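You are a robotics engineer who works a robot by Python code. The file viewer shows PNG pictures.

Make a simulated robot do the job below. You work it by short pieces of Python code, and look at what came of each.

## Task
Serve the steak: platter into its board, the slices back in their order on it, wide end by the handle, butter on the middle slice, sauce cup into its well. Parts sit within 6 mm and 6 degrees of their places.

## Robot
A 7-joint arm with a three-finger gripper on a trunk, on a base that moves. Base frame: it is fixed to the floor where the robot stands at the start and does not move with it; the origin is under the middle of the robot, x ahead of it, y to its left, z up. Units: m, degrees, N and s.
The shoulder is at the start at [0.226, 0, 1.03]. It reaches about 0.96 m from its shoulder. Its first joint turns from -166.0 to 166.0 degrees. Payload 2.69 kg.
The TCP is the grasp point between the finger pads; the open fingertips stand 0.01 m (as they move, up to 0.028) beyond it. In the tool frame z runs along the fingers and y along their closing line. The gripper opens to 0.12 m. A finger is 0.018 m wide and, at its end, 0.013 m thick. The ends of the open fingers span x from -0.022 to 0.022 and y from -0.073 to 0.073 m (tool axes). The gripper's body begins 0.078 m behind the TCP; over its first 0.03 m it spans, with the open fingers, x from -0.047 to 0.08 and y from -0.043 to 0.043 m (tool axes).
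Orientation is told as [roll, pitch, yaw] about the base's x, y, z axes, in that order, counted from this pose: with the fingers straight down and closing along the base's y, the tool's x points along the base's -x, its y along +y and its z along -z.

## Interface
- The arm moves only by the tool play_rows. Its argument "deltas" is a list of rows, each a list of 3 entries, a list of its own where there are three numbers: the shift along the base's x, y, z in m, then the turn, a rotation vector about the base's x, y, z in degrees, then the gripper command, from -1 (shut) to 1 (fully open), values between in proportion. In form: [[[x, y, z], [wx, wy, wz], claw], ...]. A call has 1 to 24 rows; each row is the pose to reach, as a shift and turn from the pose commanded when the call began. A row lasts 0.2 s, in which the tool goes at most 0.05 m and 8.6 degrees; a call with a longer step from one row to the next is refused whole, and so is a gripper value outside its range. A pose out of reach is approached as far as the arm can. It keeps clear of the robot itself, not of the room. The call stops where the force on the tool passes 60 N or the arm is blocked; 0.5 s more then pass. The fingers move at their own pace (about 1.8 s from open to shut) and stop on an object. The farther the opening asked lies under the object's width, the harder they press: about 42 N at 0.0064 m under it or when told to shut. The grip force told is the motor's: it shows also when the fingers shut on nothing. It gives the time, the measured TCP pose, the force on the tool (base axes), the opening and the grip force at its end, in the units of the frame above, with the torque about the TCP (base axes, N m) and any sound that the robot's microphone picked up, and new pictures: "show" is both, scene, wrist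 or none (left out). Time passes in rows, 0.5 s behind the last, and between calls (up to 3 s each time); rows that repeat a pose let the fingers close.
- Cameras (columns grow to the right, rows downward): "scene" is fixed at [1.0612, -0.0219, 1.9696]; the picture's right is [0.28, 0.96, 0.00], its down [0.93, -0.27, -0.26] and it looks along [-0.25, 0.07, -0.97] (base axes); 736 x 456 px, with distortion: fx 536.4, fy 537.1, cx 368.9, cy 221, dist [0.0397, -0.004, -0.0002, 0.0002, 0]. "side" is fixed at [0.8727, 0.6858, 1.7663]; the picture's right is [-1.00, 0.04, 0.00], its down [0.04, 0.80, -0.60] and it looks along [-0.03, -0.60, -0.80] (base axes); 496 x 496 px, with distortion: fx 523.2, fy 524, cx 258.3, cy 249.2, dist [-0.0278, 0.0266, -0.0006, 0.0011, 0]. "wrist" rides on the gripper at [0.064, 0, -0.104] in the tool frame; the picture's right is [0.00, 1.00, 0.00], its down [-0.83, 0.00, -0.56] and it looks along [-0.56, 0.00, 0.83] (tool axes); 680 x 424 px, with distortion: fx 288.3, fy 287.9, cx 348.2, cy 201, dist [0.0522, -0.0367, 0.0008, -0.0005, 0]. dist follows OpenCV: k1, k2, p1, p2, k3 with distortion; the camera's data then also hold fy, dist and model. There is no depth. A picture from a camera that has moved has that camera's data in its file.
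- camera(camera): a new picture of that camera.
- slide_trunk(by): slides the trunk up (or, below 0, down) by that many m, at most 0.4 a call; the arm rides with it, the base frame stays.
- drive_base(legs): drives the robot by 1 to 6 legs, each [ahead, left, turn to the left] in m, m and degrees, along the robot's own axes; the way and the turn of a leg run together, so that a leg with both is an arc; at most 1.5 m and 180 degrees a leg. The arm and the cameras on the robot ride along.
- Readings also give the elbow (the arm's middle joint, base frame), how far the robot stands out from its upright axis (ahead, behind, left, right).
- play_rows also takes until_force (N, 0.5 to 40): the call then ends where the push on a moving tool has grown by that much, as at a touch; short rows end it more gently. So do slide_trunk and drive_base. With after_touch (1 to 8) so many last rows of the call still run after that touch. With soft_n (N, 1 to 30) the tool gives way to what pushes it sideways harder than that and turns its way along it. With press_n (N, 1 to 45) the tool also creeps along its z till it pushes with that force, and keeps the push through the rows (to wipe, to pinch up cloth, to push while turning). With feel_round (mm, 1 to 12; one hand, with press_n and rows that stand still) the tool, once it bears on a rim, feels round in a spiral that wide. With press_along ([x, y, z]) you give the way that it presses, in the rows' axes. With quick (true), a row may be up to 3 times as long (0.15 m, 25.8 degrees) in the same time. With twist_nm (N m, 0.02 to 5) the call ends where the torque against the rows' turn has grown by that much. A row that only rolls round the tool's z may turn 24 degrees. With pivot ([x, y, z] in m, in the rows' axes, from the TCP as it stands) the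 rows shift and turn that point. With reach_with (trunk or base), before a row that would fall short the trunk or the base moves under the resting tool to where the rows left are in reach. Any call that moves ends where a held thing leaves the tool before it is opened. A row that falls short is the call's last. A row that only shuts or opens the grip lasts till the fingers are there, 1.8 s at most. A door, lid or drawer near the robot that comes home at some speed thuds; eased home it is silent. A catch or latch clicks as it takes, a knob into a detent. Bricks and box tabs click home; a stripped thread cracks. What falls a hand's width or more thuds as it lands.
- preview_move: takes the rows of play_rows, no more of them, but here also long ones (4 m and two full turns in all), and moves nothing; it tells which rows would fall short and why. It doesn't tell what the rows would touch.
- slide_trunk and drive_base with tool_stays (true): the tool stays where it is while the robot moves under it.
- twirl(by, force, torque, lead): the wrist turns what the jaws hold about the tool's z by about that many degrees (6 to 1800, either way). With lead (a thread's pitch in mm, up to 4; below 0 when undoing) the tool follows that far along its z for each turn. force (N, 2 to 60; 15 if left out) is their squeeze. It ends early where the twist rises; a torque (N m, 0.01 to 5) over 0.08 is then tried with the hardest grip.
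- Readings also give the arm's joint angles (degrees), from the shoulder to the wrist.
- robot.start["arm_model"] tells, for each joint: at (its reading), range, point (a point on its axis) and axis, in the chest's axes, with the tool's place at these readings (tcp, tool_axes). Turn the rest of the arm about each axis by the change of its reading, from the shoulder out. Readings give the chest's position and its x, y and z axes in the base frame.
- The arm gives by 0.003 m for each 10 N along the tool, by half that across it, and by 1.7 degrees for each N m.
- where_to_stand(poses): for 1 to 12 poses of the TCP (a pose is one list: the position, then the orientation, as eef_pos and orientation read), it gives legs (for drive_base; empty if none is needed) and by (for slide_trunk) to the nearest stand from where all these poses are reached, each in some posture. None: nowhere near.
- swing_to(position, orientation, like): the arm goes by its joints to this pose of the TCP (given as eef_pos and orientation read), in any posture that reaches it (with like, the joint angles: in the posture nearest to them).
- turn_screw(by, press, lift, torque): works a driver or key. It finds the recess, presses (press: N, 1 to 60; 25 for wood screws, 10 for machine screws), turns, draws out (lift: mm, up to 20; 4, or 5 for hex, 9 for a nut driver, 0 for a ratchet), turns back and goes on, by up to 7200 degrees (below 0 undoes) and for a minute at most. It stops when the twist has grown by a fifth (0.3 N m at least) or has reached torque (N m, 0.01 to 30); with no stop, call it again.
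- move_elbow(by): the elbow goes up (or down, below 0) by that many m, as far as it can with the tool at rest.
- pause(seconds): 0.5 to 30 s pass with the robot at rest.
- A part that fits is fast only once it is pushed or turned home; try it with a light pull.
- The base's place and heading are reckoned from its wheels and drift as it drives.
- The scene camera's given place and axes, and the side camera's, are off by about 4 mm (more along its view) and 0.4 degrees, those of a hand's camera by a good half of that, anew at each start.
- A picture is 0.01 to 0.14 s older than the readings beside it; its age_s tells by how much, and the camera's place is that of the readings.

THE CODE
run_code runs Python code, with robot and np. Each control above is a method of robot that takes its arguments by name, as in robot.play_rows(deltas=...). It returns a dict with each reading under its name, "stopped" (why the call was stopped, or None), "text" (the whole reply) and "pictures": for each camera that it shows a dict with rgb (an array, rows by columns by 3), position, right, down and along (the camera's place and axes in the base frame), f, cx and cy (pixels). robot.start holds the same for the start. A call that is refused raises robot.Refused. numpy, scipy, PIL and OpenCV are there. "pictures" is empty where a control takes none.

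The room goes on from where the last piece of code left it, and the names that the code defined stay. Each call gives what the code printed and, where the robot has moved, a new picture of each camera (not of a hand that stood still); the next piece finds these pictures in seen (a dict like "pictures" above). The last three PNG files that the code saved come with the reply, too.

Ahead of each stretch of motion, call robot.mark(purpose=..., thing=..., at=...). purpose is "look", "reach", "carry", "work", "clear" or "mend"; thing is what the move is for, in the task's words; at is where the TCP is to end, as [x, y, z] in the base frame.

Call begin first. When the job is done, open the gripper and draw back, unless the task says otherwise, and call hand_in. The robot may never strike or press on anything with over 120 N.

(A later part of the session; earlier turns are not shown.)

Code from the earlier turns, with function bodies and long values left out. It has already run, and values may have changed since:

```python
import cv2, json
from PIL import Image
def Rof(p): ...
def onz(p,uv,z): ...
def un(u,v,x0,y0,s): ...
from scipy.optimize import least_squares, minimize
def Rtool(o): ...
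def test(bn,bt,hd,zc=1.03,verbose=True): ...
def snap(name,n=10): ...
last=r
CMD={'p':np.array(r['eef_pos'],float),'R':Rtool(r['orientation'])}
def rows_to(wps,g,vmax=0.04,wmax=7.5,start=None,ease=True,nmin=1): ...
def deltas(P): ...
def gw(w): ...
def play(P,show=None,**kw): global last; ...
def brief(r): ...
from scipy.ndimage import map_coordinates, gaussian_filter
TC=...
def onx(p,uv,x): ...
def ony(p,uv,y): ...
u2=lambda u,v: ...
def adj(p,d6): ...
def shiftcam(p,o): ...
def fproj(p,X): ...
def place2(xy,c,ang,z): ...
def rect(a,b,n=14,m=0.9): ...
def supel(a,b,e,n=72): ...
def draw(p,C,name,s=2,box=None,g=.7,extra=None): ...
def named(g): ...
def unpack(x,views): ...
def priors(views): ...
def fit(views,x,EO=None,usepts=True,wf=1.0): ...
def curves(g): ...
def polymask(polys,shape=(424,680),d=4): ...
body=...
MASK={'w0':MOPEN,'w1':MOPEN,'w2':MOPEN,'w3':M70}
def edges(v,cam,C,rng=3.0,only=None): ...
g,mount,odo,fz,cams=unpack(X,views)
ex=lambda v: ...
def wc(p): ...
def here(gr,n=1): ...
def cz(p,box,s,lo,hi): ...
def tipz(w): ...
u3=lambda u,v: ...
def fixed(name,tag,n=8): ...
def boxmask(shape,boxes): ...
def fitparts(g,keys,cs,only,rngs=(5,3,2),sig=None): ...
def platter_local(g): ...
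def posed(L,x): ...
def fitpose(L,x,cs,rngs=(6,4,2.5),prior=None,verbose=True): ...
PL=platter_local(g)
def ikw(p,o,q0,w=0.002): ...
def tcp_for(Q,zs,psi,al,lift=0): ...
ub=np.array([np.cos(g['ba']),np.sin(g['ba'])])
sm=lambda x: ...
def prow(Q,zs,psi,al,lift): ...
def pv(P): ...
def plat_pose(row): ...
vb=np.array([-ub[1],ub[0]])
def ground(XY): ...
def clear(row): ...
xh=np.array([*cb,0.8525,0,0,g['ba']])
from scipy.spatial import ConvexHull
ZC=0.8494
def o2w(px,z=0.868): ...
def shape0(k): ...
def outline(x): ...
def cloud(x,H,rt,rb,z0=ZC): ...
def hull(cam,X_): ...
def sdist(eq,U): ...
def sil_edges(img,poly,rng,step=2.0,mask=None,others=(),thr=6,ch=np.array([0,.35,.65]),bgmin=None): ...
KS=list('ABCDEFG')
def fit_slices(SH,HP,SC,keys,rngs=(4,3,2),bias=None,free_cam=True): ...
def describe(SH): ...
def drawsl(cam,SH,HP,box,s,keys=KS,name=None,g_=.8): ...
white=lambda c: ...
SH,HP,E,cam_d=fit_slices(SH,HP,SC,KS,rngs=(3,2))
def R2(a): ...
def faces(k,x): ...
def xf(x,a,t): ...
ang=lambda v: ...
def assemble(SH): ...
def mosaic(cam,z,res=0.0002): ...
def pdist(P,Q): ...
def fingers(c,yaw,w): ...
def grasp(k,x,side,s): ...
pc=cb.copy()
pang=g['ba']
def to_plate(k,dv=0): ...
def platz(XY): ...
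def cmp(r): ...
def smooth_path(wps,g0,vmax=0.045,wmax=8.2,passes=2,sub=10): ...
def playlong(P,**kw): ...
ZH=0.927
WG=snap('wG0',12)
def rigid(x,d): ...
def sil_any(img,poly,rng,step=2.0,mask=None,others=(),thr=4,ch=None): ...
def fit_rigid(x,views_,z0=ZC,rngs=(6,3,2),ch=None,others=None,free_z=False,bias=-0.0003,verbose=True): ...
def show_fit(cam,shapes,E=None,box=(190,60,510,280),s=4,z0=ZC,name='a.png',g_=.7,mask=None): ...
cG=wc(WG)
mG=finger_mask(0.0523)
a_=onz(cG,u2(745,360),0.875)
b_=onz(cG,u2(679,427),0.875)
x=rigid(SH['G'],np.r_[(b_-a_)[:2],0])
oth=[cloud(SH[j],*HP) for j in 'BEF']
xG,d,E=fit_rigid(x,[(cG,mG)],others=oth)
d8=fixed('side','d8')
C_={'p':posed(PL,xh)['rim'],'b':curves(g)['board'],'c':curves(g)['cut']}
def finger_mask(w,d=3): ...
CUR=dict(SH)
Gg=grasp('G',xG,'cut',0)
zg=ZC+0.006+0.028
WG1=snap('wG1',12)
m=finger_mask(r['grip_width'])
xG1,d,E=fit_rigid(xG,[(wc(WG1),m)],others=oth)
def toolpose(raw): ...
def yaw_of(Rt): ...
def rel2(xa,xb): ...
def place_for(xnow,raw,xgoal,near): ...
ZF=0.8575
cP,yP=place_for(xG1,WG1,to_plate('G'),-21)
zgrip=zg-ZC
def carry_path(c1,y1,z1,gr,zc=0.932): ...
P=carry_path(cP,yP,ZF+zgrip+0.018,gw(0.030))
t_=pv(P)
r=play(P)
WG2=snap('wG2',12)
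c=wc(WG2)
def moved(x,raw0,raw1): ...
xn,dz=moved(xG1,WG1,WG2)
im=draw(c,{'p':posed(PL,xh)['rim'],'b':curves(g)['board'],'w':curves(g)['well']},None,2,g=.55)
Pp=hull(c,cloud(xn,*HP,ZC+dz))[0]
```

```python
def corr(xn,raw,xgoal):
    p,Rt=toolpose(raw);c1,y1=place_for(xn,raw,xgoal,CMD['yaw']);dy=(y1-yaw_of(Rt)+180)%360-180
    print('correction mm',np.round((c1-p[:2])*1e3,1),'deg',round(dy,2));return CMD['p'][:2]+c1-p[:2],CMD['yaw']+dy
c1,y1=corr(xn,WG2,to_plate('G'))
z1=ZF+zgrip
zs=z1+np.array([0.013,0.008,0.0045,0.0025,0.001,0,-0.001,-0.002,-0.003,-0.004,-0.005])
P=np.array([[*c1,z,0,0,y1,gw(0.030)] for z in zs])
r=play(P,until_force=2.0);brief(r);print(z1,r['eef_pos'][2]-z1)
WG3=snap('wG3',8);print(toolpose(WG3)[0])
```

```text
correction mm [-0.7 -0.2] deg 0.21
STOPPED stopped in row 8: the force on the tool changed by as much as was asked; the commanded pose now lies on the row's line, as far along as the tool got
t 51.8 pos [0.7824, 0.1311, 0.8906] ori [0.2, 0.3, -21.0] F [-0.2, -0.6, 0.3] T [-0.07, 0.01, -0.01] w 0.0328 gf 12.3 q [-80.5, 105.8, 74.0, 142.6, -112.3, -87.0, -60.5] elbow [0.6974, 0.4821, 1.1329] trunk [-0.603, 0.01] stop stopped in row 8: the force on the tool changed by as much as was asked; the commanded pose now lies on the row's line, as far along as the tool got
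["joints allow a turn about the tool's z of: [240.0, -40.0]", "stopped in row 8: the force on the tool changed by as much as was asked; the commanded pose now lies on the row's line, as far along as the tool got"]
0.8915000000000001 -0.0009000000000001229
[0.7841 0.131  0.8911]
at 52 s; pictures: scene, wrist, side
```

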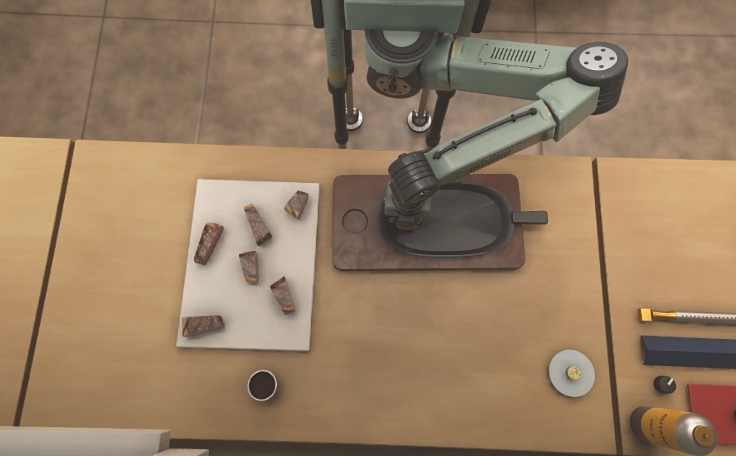

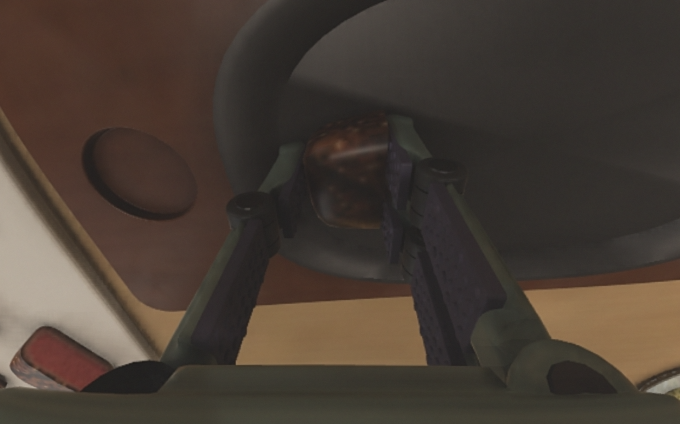

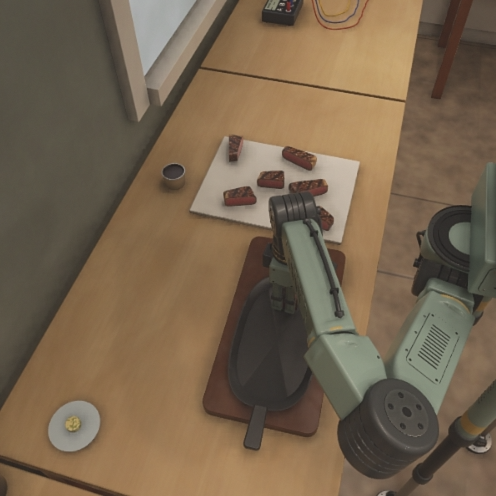

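```python
CMD['p']=np.array([*c1,0.8908]);CMD['R']=Rtool([0,0,y1]);CMD['yaw']=y1
PLACED={'G':moved(xG1,WG1,WG3)[0]}
def release_and_reach(name,wrel,c2,y2,w2,nxt,zh=ZH,zc=0.94,ztarget=0.883):
    p0=CMD['p'].copy();y0=CMD['yaw'];gr=gw(wrel)
    robot.mark(purpose='clear',thing=name,at=[float(p0[0]),float(p0[1]),0.925])
    r=play(np.array([[*p0,0,0,y0,gr],[*p0[:2],p0[2]+0.008,0,0,y0,gr],[*p0[:2],p0[2]+0.022,0,0,y0,gr],[*p0[:2],max(0.927,p0[2]+.034),0,0,y0,gr]]));assert r['stopped'] is None
    q=snap('rel_'+name,8)
    robot.mark(purpose='reach',thing=nxt,at=[*map(float,c2),ztarget])
    L=np.linalg.norm(c2-p0[:2]);f=0.04/L
    P=smooth_path([([*(p0[:2]+(c2-p0[:2])*f),zc],y0+(y2-y0)*f),([*(c2-(c2-p0[:2])*f),zc],y2-(y2-y0)*f,gw(w2)),([*c2,zh],y2)],gr)
    t_=pv(P[-24:] if len(P)<=24 else P[1::2]);print(len(P),t_);assert t_.startswith('every')
    r=playlong(P);brief(r);cmp(r);return q
Gf=grasp('F',SH['F'],'fat',0.002);print(Gf)
q=release_and_reach('narrow end slice',0.043,Gf['c'],Gf['yaw']-1,Gf['w']+0.016,'sixth slice')
WF=snap('wF0',12);m=finger_mask(last['grip_width'])
show_fit(wc(WF),[SH[j] for j in 'ABCDEF'],box=(0,0,680,424),s=2,mask=m)
show_fit(wc(q),[PLACED['G']],z0=0.858,name='b.png',g_=.5);
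```

```text
{'c': array([ 0.6912, -0.074 ]), 'yaw': np.float64(-141.18490857320145), 'w': np.float64(0.058769334687092334), 'xc': np.float64(0.0013313038981888937), 'span': (np.float64(-0.020898204080556267), np.float64(0.01689820408055627))}
16 every row is in reach
t 57.1 pos [0.6933, -0.0731, 0.9281] ori [-0.1, -0.1, -142.1] F [-0.3, 0.1, 0.0] T [0.0, 0.0, 0.0] w 0.0745 gf 0.0 q [-30.9, 99.4, 69.2, 133.6, -111.3, -98.0, 18.4] elbow [0.8612, 0.2441, 1.102] trunk [-0.603, 0.01] stop None
["joints allow a turn about the tool's z of: [160.0, -200.0]"]
meas-cmd mm [2.1 0.9 1.1] deg [0.02 0.14 0.08]
at 57 s; pictures: scene, wrist, side, a.png, b.png
```

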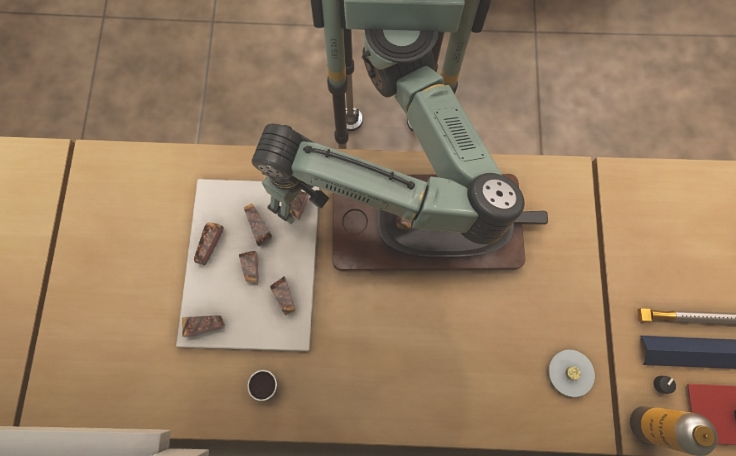

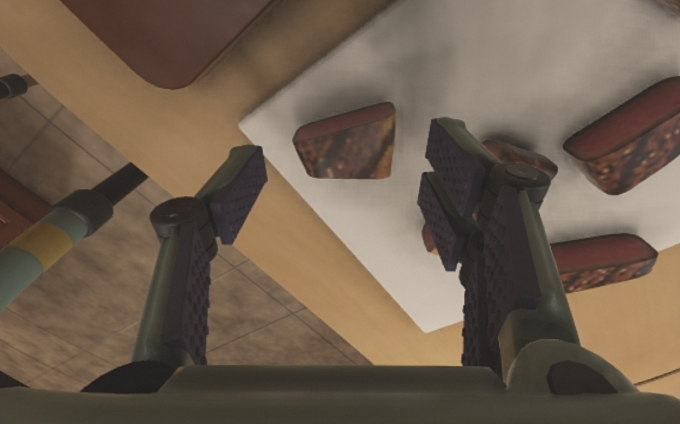

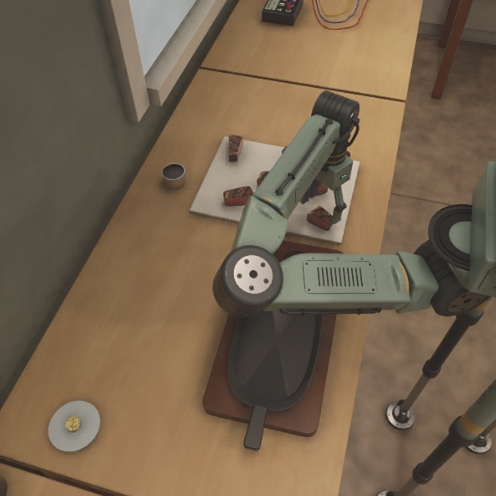

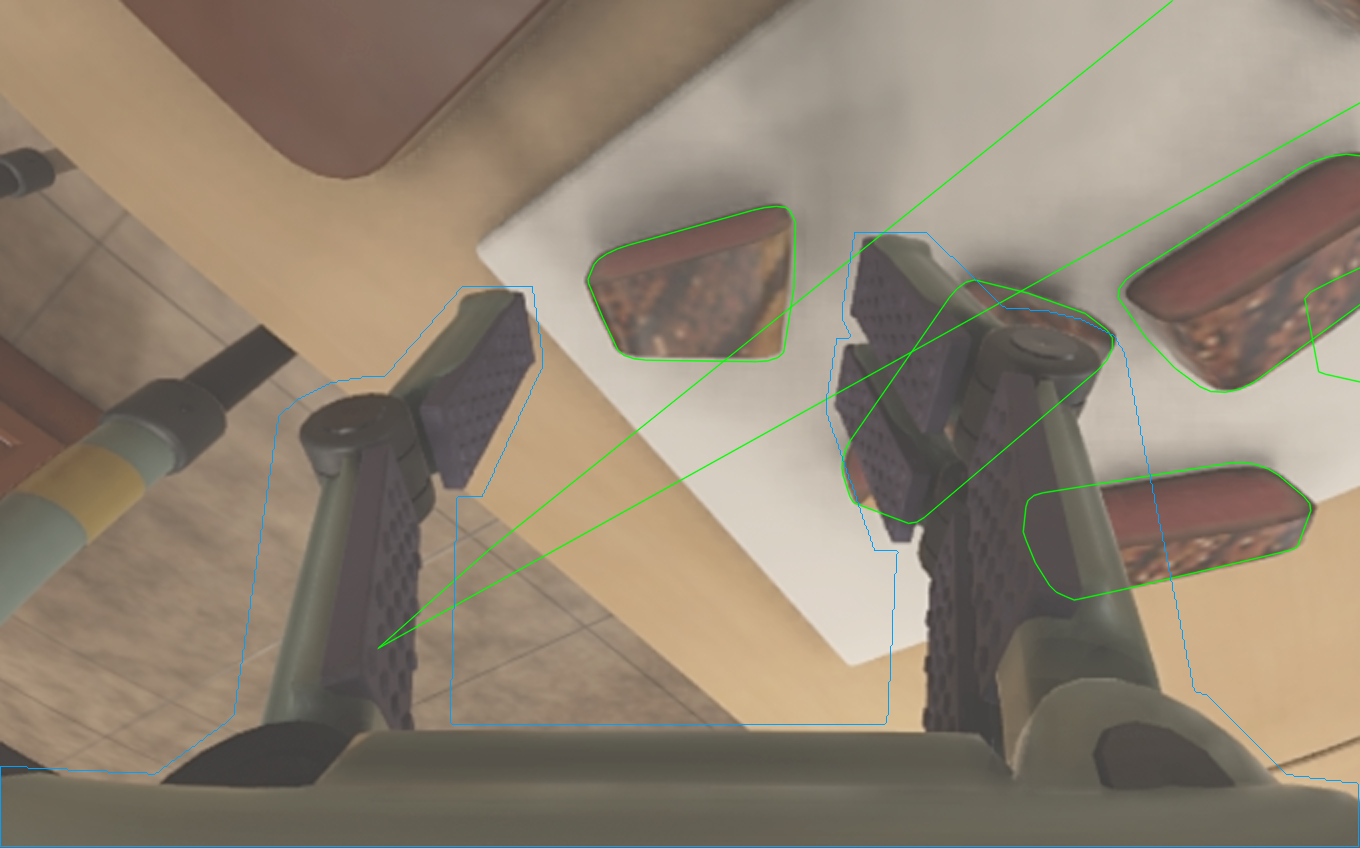

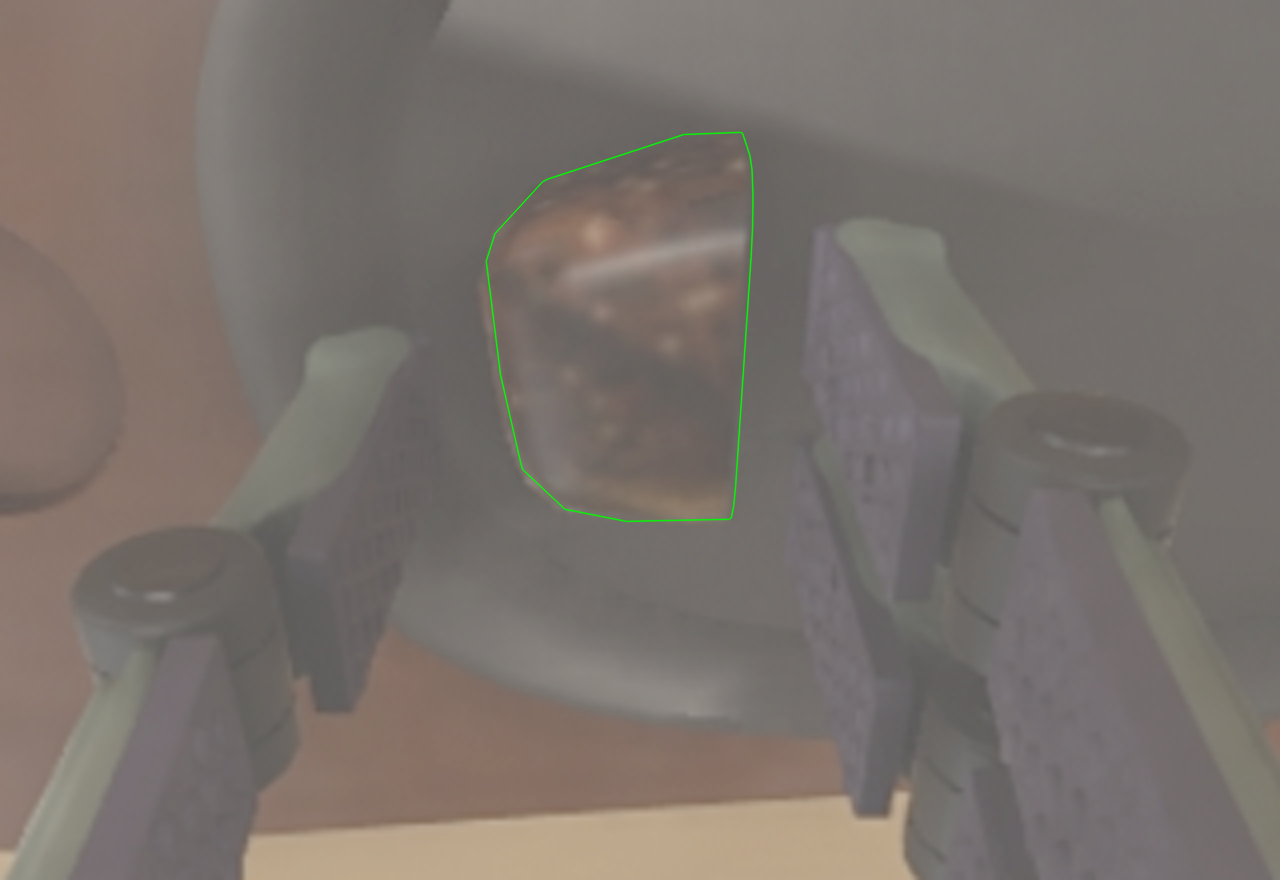

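```python
def infov(cam,X_):
    cc=(X_-cam['position'])@np.array([cam['right'],cam['down'],cam['along']]).T
    return (cc[:,2]>0.02).all() and ((cc[:,0]**2+cc[:,1]**2)/cc[:,2]**2).max()<2.2
def fit_slices2(SH,HP,VS,keys,rngs=(3,2)):
    """VS: name -> (cam, mask, visible keys, extra occluder clouds)"""
    SH=dict(SH);vs=list(VS);cd={v:np.zeros(4) for v in vs};S0=dict(SH)
    def cm(v,d): c=dict(VS[v][0]);c['position']=c['position']+d[:3];return c
    for rng in rngs:
        E={}
        for v in vs:
            cam=cm(v,cd[v]);ks=[k for k in VS[v][2] if infov(cam,cloud(SH[k],*HP))]
            Hs={k:hull(cam,cloud(SH[k],*HP)) for k in ks};oc=[hull(cam,o)[1] for o in VS[v][3] if infov(cam,o)]
            img=gaussian_filter(cam['f32'],(.4,.4,0))
            for k in ks:
                if k not in keys: continue
                L=np.linalg.norm(np.diff(Hs[k][0],axis=0),axis=1).sum()
                U=sil_edges(img,Hs[k][0],rng*(1.4 if L>200 else 1),max(1.5,L/90),VS[v][1],[Hs[j][1] for j in ks if j!=k]+oc,bgmin=lambda c:c[1]>0.72*c[0] and c[0]>75)
                if len(U)>6:E[v,k]=U
        x0=np.concatenate([SH[k] for k in keys]+[HP]+[cd[v] for v in vs]);ofs=np.cumsum([0]+[len(SH[k]) for k in keys]);nS=ofs[-1]
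        sg=np.concatenate([[.002,.002,.002,.25] if v in('scene','side','w0') else [.0008,.0008,.0008,.25] for v in vs])
        def f(x):
            hp=x[nS:nS+3];c_=x[nS+3:].reshape(-1,4);cl={k:cloud(x[ofs[i]:ofs[i+1]],*hp) for i,k in enumerate(keys)};res=[]
            for (v,k),U in E.items():
                d=c_[vs.index(v)];res.append((sdist(hull(cm(v,d),cl[k])[1],U)-d[3])/0.4)
            return np.concatenate(res+[(x[:nS+3]-x0[:nS+3])/0.002,c_.ravel()/sg])
        nres=sum(len(U) for U in E.values());Sp=np.zeros((nres+len(x0),len(x0)),bool);r0=0
        for (v,k),U in E.items():
            i=keys.index(k);j=vs.index(v);Sp[r0:r0+len(U),ofs[i]:ofs[i+1]]=1;Sp[r0:r0+len(U),nS:nS+3]=1;Sp[r0:r0+len(U),nS+3+4*j:nS+7+4*j]=1;r0+=len(U)
        Sp[nres:]=np.eye(len(x0),dtype=bool)
        s=least_squares(f,x0,jac_sparsity=Sp,x_scale=np.r_[np.full(nS+3,.001),sg],loss='soft_l1',max_nfev=20)
        for i,k in enumerate(keys):SH[k]=s.x[ofs[i]:ofs[i+1]]
        HP=s.x[nS:nS+3];cd={v:s.x[nS+3+4*j:nS+7+4*j] for j,v in enumerate(vs)}
    print('HP',HP,'rms',np.sqrt(np.mean(s.fun[:nres]**2))*.4);print({v:np.round(cd[v]*[1e3,1e3,1e3,1],2) for v in vs})
    return SH,HP
VS={v:(cams[v],MASK.get(v),KS,[]) for v in ['scene','side','w0','w1','w2']}
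oG=[cloud(xG,*HP)]
VS['wG0']=(wc(WG),finger_mask(0.0523),'ABCDEF',oG);VS['wG1']=(wc(WG1),finger_mask(0.0328),'ABCDEF',oG);VS['wF0']=(wc(WF),finger_mask(0.0745),'ABCDEF',[])
SH_old,HP_old=dict(SH),HP.copy()
SH,HP=fit_slices2(SH,HP,VS,KS);describe(SH)
AS,TT=assemble(SH)
for k in KS[:-1]:
    F,L=faces(k,AS[k])[1];print(k,'cut mid',(F+L)/2*1e3,'angle',np.degrees(ang(F-L))+90,F*1e3,L*1e3)
allp=np.concatenate([outline(AS[k])[0] for k in KS]);print(allp.min(0),allp.max(0))
```

```text
HP [0.0308 0.0094 0.0099] rms 0.34004627841575213
{'scene': array([ 1.23, -1.37, -0.98, -0.11]), 'side': array([ 0.44,  0.97,  0.81, -0.22]), 'w0': array([-1.1 , -0.02, -0.02, -0.3 ]), 'w1': array([-0.11,  0.14,  0.62, -0.2 ]), 'w2': array([ 0.61,  0.98,  0.35, -0.29]), 'wG0': array([-0.3 , -0.83, -2.25, -0.55]), 'wG1': array([ 0.67, -1.11, -1.21, -0.6 ]), 'wF0': array([-1.1 , -1.49, -3.22, -0.67])}
A face 90.5
B wide face 89.0 narrow face 83.0 fat end 20.8 lean end 36.2 wedge -9.9 bulge 0.5 -0.1
C wide face 80.9 narrow face 74.9 fat end 37.8 lean end 21.2 wedge 12.8 bulge -0.4 -0.8
D wide face 75.0 narrow face 66.7 fat end 22.6 lean end 36.3 wedge -10.5 bulge 0.5 -0.1
E wide face 67.1 narrow face 59.2 fat end 22.7 lean end 34.6 wedge -11.9 bulge 0.6 -0.1
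F wide face 59.4 narrow face 51.1 fat end 37.5 lean end 21.5 wedge 16.7 bulge 0.6 0.9
G face 50.7
A cut mid [74.0368  0.9693] angle -9.386172991523267 [ 66.6603 -43.6551] [81.4132 45.5936]
B cut mid [45.6299 -0.7598] angle 0.4830158611093367 [ 45.9798 -42.2673] [45.28   40.7477]
C cut mid [16.3876 -0.4475] angle -12.285123025054148 [  8.4176 -37.0469] [24.3576 36.1519]
D cut mid [-12.8509  -0.5164] angle -1.8107882200700374 [-13.9042 -33.8346] [-11.7975  32.8019]
E cut mid [-41.0857   0.5693] angle 10.04510720954221 [-35.9247 -28.5664] [-46.2468  29.7051]
F cut mid [-70.2679   0.185 ] angle -6.614306992516305 [-73.2132 -25.2145] [-67.3227  25.5846]
[-0.1027 -0.045 ] [0.1027 0.0456]
at 57 s; pictures: none, as the robot has not moved
```

```python
CUR={k:SH[k] for k in KS}
def locate(k,raw,w,others,z0=ZC+0.0015,show=True,rngs=(6,3,2)):
    m=finger_mask(w);c=wc(raw);ot=[cloud(CUR[j],*HP) for j in others if infov(c,cloud(CUR[j],*HP))]
    x,d,E=fit_rigid(CUR[k],[(c,m)],z0=z0,others=ot,rngs=rngs)
    if show: show_fit(c,[x],E[0],z0=z0,mask=m)
    return x
def go_grasp(k,name,x,raw,side,s,others,tip=0.006,flip=False,dyaw=0,marg=0.011,sq=0.0028):
    G_=grasp(k,x,side,s);p,Rt=toolpose(raw);y=G_['yaw']+(180 if flip else 0)+dyaw
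    dy=(y-yaw_of(Rt)+180)%360-180;c=CMD['p'][:2]+G_['c']-p[:2];y1=CMD['yaw']+dy
    cl=[(j,round(min(pdist(f,outline(CUR[j])[0]) for f in fingers(G_['c'],y,G_['w']+marg)),4)) for j in others]
    print('grasp',{a:np.round(b,4) for a,b in G_.items()},'move mm',np.round((c-CMD['p'][:2])*1e3,1),'deg',round(dy,1),cl)
    assert all(v>0.002 for _,v in cl)
    z=ZC+tip+tipz(G_['w']);w0=G_['w']+marg;w1=G_['w']-sq
    robot.mark(purpose='reach',thing=name,at=[*map(float,c),float(z)])
    P=smooth_path([([*c,CMD['p'][2]-0.012],y1,gw(w0),0.02),([*c,z],y1,None,0.016)],CMD['g'])
    P=np.r_[P,[np.r_[P[-1,:6],gw(w0)]],[np.r_[P[-1,:6],gw(w1)]],[np.r_[P[-1,:6],gw(w1)]]]
    r=play(P);brief(r);cmp(r)
    return z-ZC,gw(w1)
CUR['F']=locate('F',WF,0.0745,'BDE',show=False)
zgrip,gr=go_grasp('F','sixth slice',CUR['F'],WF,'fat',0.002,'BDE',dyaw=-1)
WH=snap('wF1',12);xH=locate('F',WH,last['grip_width'],'BDE')
```

```text
shift mm [0.5 1.1 0. ] deg 0.0 n [155] rms px 0.31
grasp {'c': array([ 0.6915, -0.0723]), 'yaw': np.float64(-141.2149), 'w': np.float64(0.0581), 'xc': np.float64(0.001), 'span': array([-0.0207,  0.0167])} move mm [-0.5  0.7] deg -0.1 [('B', np.float64(0.0318)), ('D', np.float64(0.0927)), ('E', np.float64(0.0866))]
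t 58.9 pos [0.6898, -0.0718, 0.8814] ori [-0.1, -0.1, -142.1] F [0.4, -1.1, 0.4] T [0.0, -0.01, 0.02] w 0.0572 gf 5.8 q [-31.3, 96.7, 75.7, 136.6, -105.1, -94.7, 17.6] elbow [0.8646, 0.2431, 1.0764] trunk [-0.603, 0.01] stop None
['mean force: [-0.15, -0.14, 0.02]', "joints allow a turn about the tool's z of: [150.0, -200.0]"]
meas-cmd mm [-0.8  1.5 -1. ] deg [0.02 0.14 0.17]
shift mm [0.3 0.2 0. ] deg 0.0 n [124] rms px 0.24
at 59 s; pictures: scene, wrist, side, a.png
```

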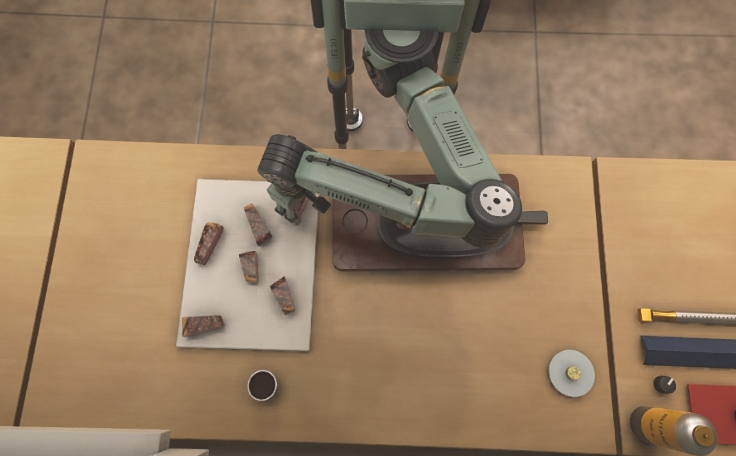

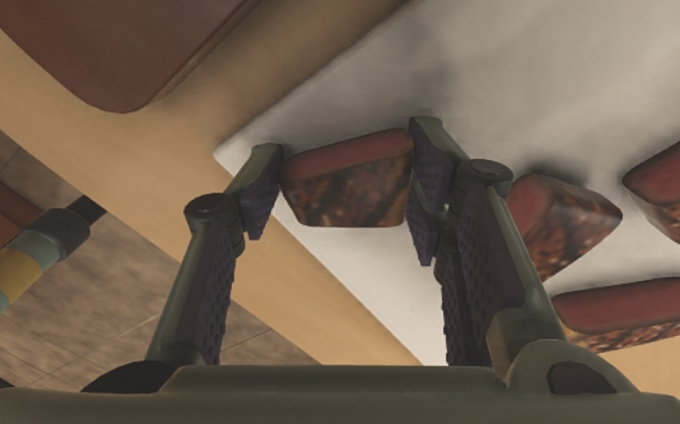

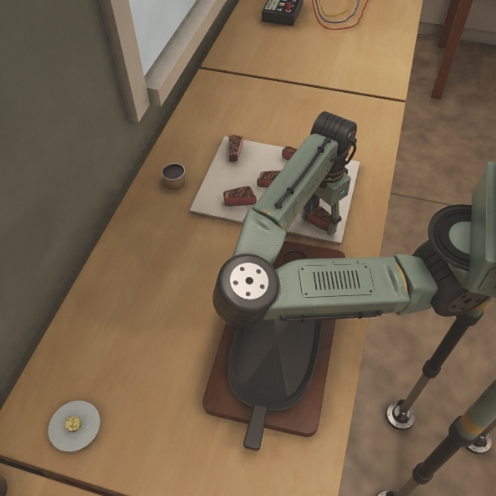

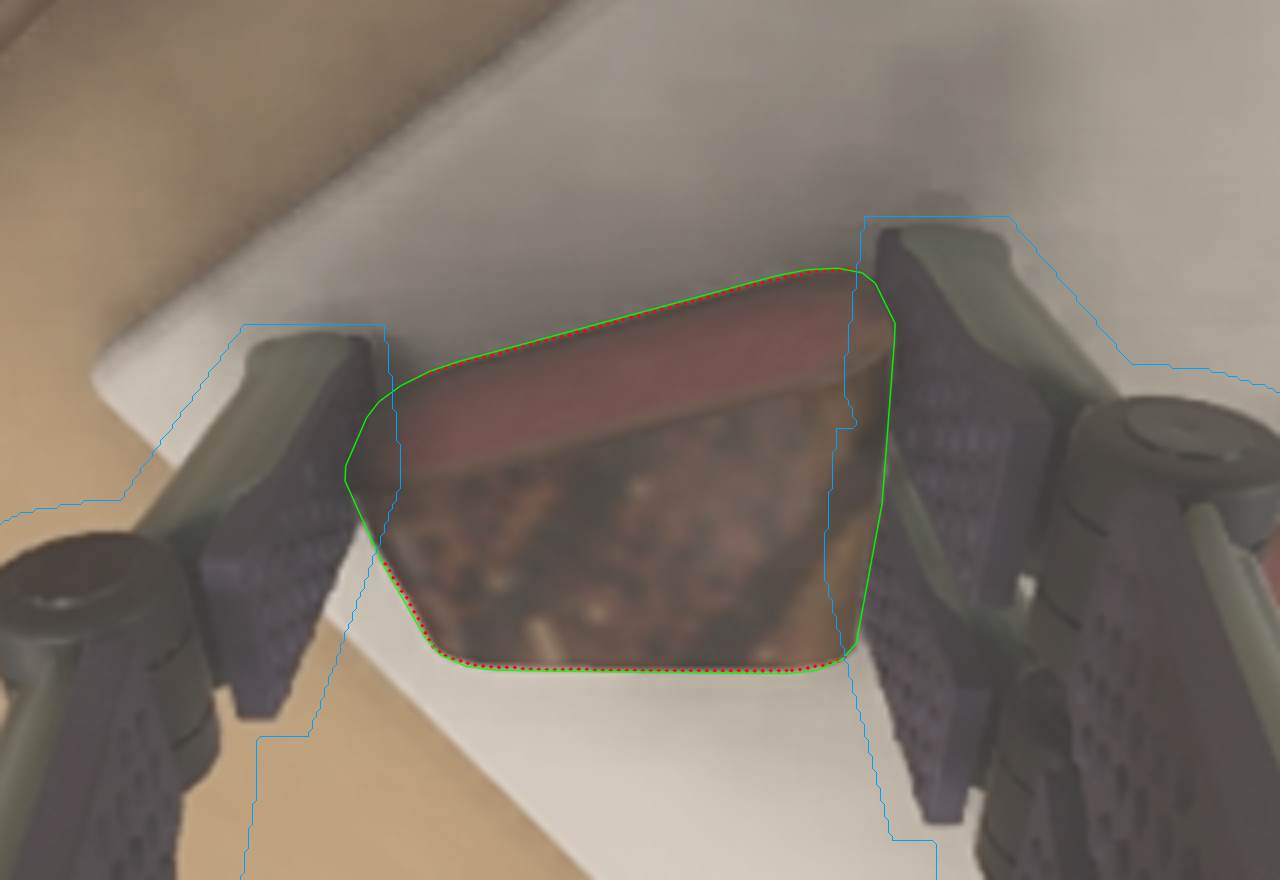

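```python
ZF=0.8575
def carry_slice(k,name,xH,rawH,zgrip,gr,near,off=0.005,dv=0):
    cP,yP=place_for(xH,rawH,to_plate(k,dv),near);p0=CMD['p'].copy();y0=CMD['yaw'];zc=ZF+0.031+0.013+zgrip;z1=ZF+zgrip
    robot.mark(purpose='carry',thing=name,at=[*map(float,cP),float(z1)])
    c1=cP+off*ub;c2=cP+(off+0.004)*ub;L=np.linalg.norm(c2-p0[:2]);f=0.035/L
    P=smooth_path([([*p0[:2],zc-0.012],y0,gr,0.022),([*(p0[:2]+(c2-p0[:2])*f),zc],y0+(yP-y0)*f*.7),([*(c2-(c2-p0[:2])*f),zc],yP-(yP-y0)*f*.5),([*c2,zc-0.003],yP,None,0.03),([*c1,z1+0.003],yP,None,0.016)],gr)
    t_=pv(P if len(P)<=24 else P[1::2]);print(len(P),yP,t_);assert t_.startswith('every')
    r=playlong(P);brief(r);cmp(r)
RB=[1,0,-1]
def check_beside(k,prev,xH,rawH,tag,z0H=ZC+0.0015,box=(190,60,510,320)):
    raw=snap(tag,20);c=wc(raw);xn,dz=moved(xH,rawH,raw);m=finger_mask(last['grip_width'])
    held=cloud(xn,*HP,z0H+dz);zf=z0H+dz-(CMD['p'][2]-ZF-zgrip)
    ps=[PLACED[j] for j in prev]
    im=show_fit(c,[held]+ps,z0=zf,box=box,name=None,g_=.55);raw_=draw(c,{},None,4,box,g=.55)
    Image.fromarray(im).save('a.png');print('floor z in this view',zf)
    return raw,xn,zf,held
WHF,xHF=WH,xH
carry_slice('F','sixth slice',xH,WH,zgrip,gr,-110)
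raw,xn,zf,held=check_beside('F','G',xH,WH,'wF2')
```

```text
12 -111.68633889479872 every row is in reach
t 61.7 pos [0.7946, 0.1725, 0.8938] ori [-0.1, 0.3, -112.1] F [0.0, 0.9, 0.0] T [0.03, -0.01, 0.01] w 0.0572 gf 5.4 q [-86.3, 99.3, 71.6, 141.5, -110.2, -94.3, 36.8] elbow [0.6691, 0.5107, 1.0923] trunk [-0.603, 0.01] stop None
["joints allow a turn about the tool's z of: [140.0, -80.0]"]
meas-cmd mm [-0.2  0.8  0.3] deg [ 0.32 -0.02 -0.41]
floor z in this view 0.8602308564612345
at 62 s; pictures: scene, wrist, side, a.png
```

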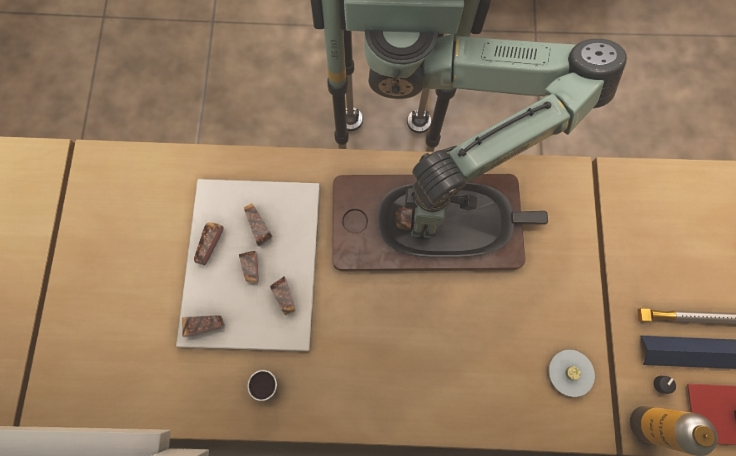

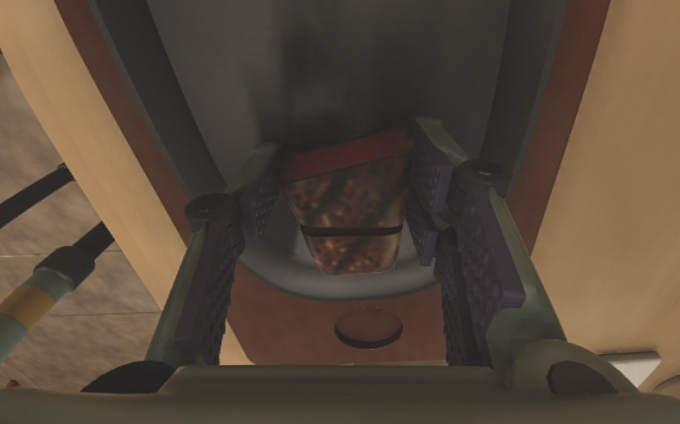

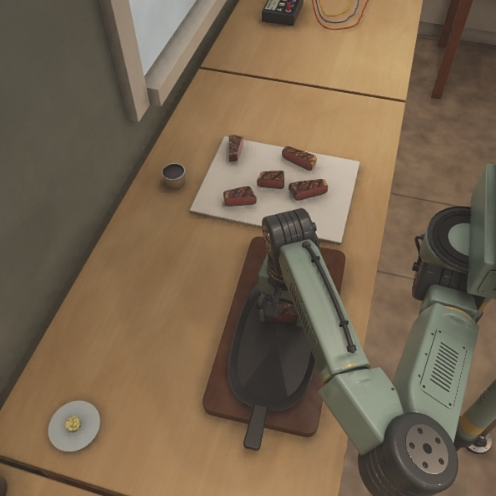

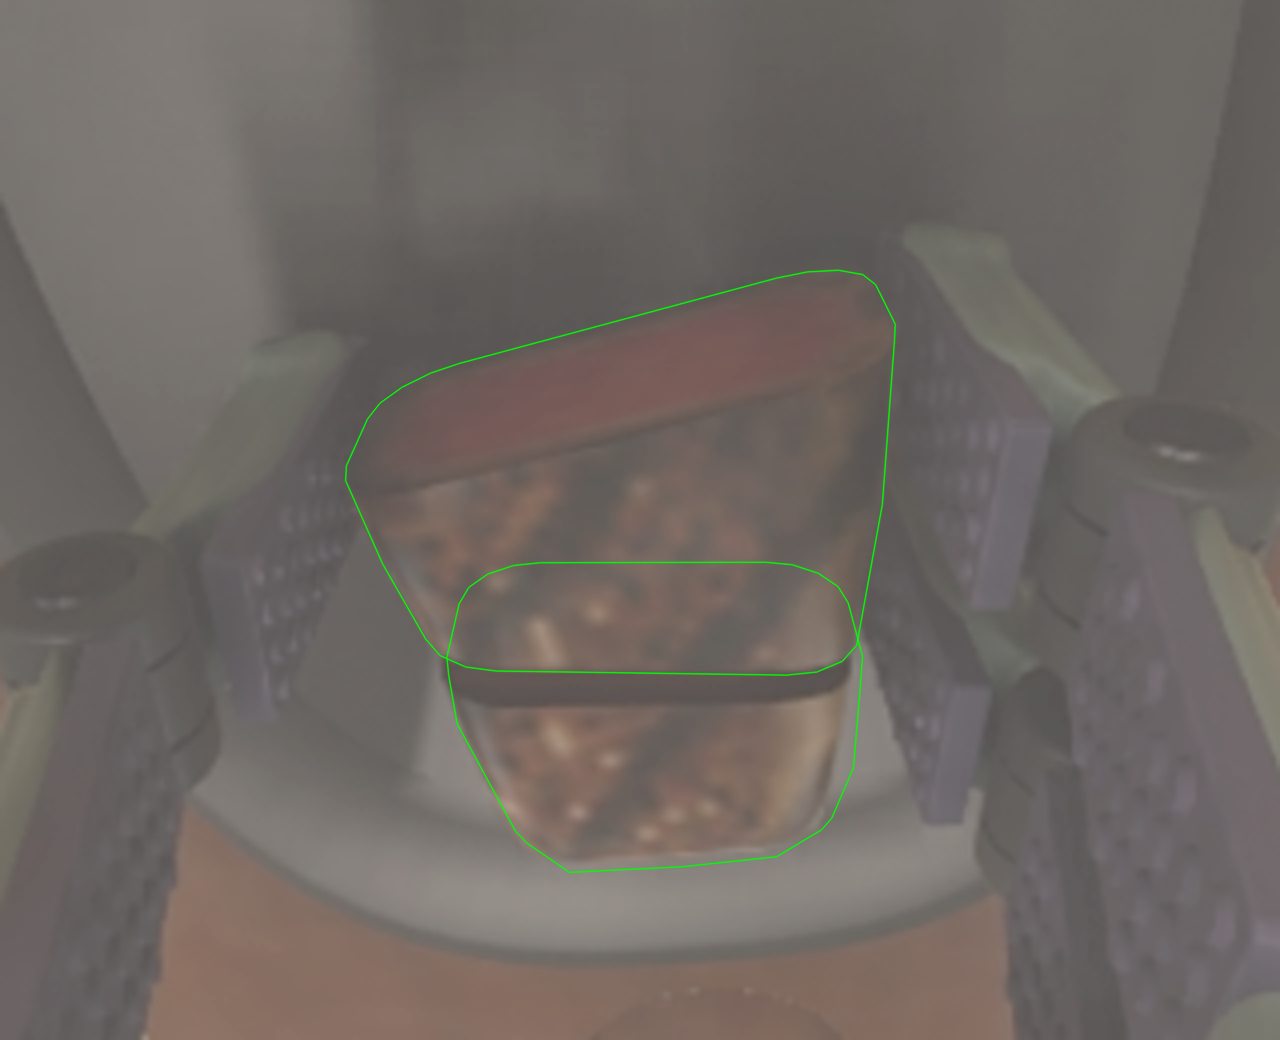

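```python
def gap_measure(k,prev,raw,xn,zf,held,verbose=True):
    c=wc(raw);I=gaussian_filter(raw['f32']@np.array([.6,.4,0]),.5);ztop=held[:,2].max()
    F,L=faces(k,xn)[1];d=(F-L)/np.linalg.norm(F-L);n=np.array([-d[1],d[0]]);n*=-np.sign(n@ub)
    ss=np.arange(-0.004,0.014,0.0001);res=[]
    for f in np.linspace(0.25,0.75,11):
        b=L+(F-L)*f;out=[]
        for z,lo,hi,sg in((ztop,-0.003,0.003,-1),(zf+HP[0],0.0005,0.012,1)):
            uv=fproj(c,np.c_[b+ss[:,None]*n,np.full(len(ss),z)]);pr=map_coordinates(I,[uv[:,1],uv[:,0]],order=1);gr_=sg*np.gradient(gaussian_filter(pr,3));gr_[(ss<lo)|(ss>hi)]=-9
            out.append(ss[np.argmax(gr_)])
        res.append([f]+out)
    res=np.array(res);gp=res[:,2]-res[:,1]
    sl=np.median([(gp[j]-gp[i])/(res[j,0]-res[i,0]) for i in range(11) for j in range(i+3,11)])/np.linalg.norm(F-L)
    if verbose:print('held edge',np.round(res[:,1]*1e3,1),'\nprev edge',np.round(res[:,2]*1e3,1),'gap %.1f mm, opens towards fat by %.1f deg'%(np.median(gp)*1e3,np.degrees(sl)))
    return np.median(gp),sl,n,d
def prev_fit(prev,raw,zf,held):
    c=wc(raw);m=finger_mask(last['grip_width']).astype(np.uint8);cv2.fillPoly(m,[np.round(hull(c,held)[0]).astype(np.int32)],1);m=cv2.dilate(m,np.ones((3,3),np.uint8))>0
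    return m
gp,sl,n_,d_=gap_measure('F','G',raw,xn,zf,held)
def platter_in(raw,tag,dzv):
    MASK[tag]=finger_mask(last['grip_width'],4);c=wc(raw);x=xh.copy();x[2]+=dzv
    C=posed({'rim':PL['rim']},x);return c,x
c=wc(raw)
def onplate(x): return (outline(x)[0]-pc)@R2(pang)
print('held vs goal (platter axes, mm)',np.round((onplate(xn)-onplate(to_plate('F'))).mean(0)*1e3,1),np.degrees(rel2(to_plate('F'),xn)[0]))
print('G vs goal',np.round((onplate(PLACED['G'])-onplate(to_plate('G'))).mean(0)*1e3,1))
u4=lambda u,v:un(u,v,190,60,4)
for nm,uv,z in [('G left',(443,670),zf+.022),('G right',(850,670),zf+.022)]:
    print(nm,(onz(c,u4(*uv),z)[:2]-pc)@R2(pang))
print(onplate(xn)[[3,4]])
draw(c,{'p':posed(PL,xh)['rim'][0][::2],'w':curves(g)['well']},'b.png',2,g=.55);
```

```text
held edge [-0.2 -0.4 -0.3 -0.2 -0.3 -0.3 -0.2 -0.3 -0.3 -0.3 -0.6] 
prev edge [7.8 7.7 7.6 7.5 7.5 7.4 7.1 7.  7.  6.8 6.7] gap 7.7 mm, opens towards fat by -2.2 deg
held vs goal (platter axes, mm) [ 6.2 -0.2] -0.3522410367809817
G vs goal [-1.6 -1.1]
G left [-0.0712  0.0254]
G right [-0.0764 -0.0247]
[[-0.0617  0.0255]
 [-0.0679 -0.0253]]
at 62 s; pictures: b.png
```

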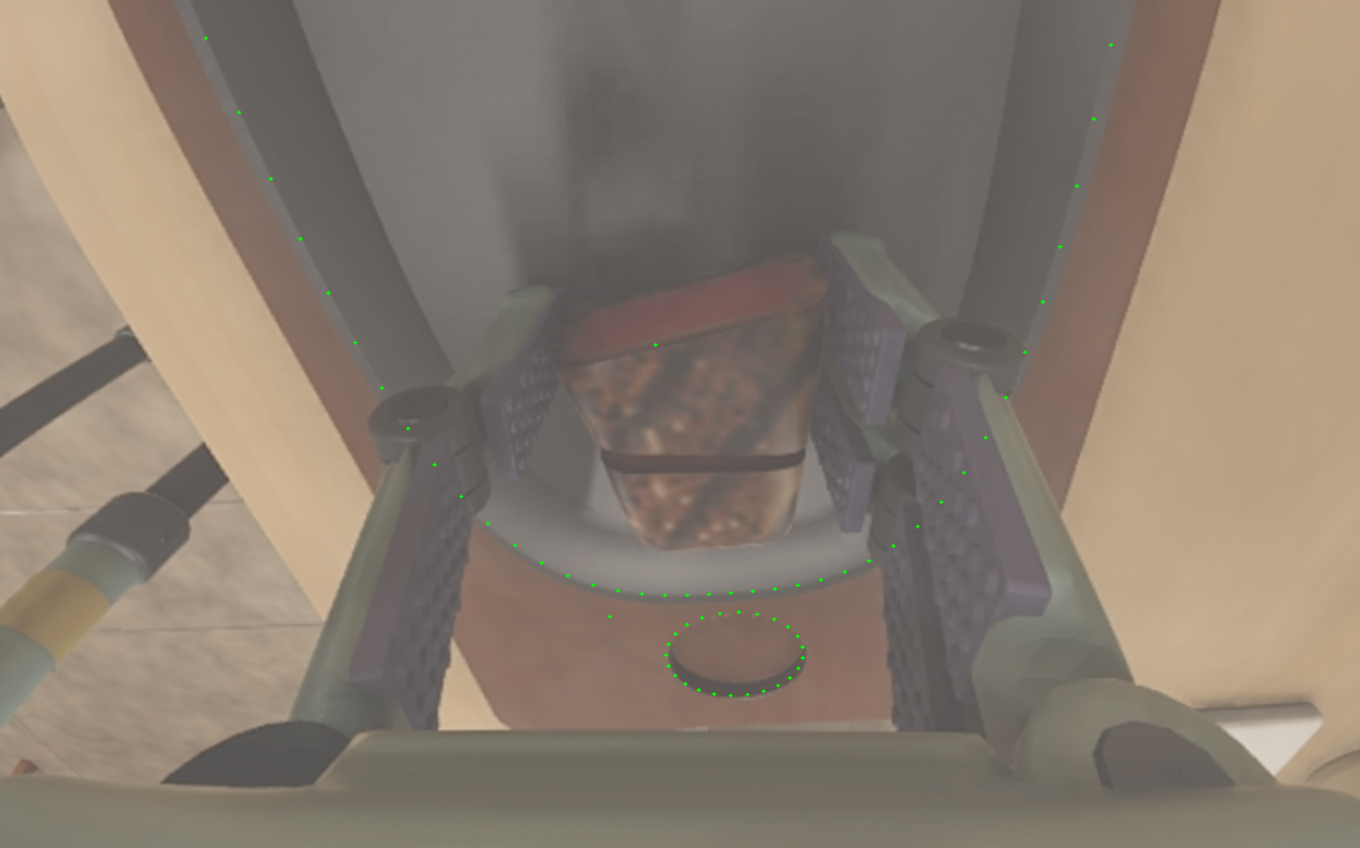

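```python
def set_down(k,raw,xn,du=0,dv=0,dth=0,press=0.0006):
    goal=rigid(to_plate(k),np.r_[ub*du+vb*dv,np.radians(dth)])
    c1,y1=corr(xn,raw,goal);p0=CMD['p'].copy();y0=CMD['yaw'];z1=ZF+zgrip-press
    P=np.array([[*(p0[:2]+(c1-p0[:2])*f),z,0,0,y0+(y1-y0)*min(1,f*1.5),gr] for f,z in((.5,z1+.0028),(.92,z1+.0018),(1,z1))])
    r=play(P);brief(r);PLACED[k]=goal
    return snap('set_'+k,12)
q=set_down('F',raw,xn,du=-0.0007,dth=0.4)
Image.fromarray(draw(wc(q),{},None,4,(190,60,510,320),g=.55)).save('b.png')
# next: E, single finger flat on its lean end, the pair on the fat corner
for s in (0,0.002,0.004):
    Ge=grasp('E',CUR['E'],'lean',s);print(s,Ge,[(j,round(min(pdist(f,outline(CUR[j])[0]) for f in fingers(Ge['c'],Ge['yaw']+180,Ge['w']+.011)),4)) for j in 'BD'])
```

```text
correction mm [-2.1 -6.6] deg 0.75
t 62.5 pos [0.7925, 0.1647, 0.8908] ori [-0.2, 0.3, -111.2] F [0.1, 1.2, 2.4] T [0.01, -0.04, 0.02] w 0.0572 gf 5.8 q [-85.1, 99.5, 72.0, 141.9, -110.0, -93.7, 34.6] elbow [0.6807, 0.5047, 1.0932] trunk [-0.603, 0.01] stop None
["joints allow a turn about the tool's z of: [140.0, -80.0]"]
0 {'c': array([ 0.7969, -0.2054]), 'yaw': np.float64(87.15685252476644), 'w': np.float64(0.06704053988091484), 'xc': np.float64(0.008793304704084275), 'span': (np.float64(-0.017307052500808346), np.float64(0.017307052500808325))} [('B', np.float64(0.0128)), ('D', np.float64(0.0107))]
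0.002 {'c': array([ 0.797 , -0.2034]), 'yaw': np.float64(87.15685252476644), 'w': np.float64(0.06711759343210866), 'xc': np.float64(0.006793304704084275), 'span': (np.float64(-0.019307052500808344), np.float64(0.015307052500808325))} [('B', np.float64(0.0108)), ('D', np.float64(0.0087))]
0.004 {'c': array([ 0.7971, -0.2014]), 'yaw': np.float64(87.15685252476644), 'w': np.float64(0.0671836393331319), 'xc': np.float64(0.004793304704084275), 'span': (np.float64(-0.021307052500808346), np.float64(0.013307052500808325))} [('B', np.float64(0.0088)), ('D', np.float64(0.0067))]
at 63 s; pictures: scene, wrist, side, b.png
```

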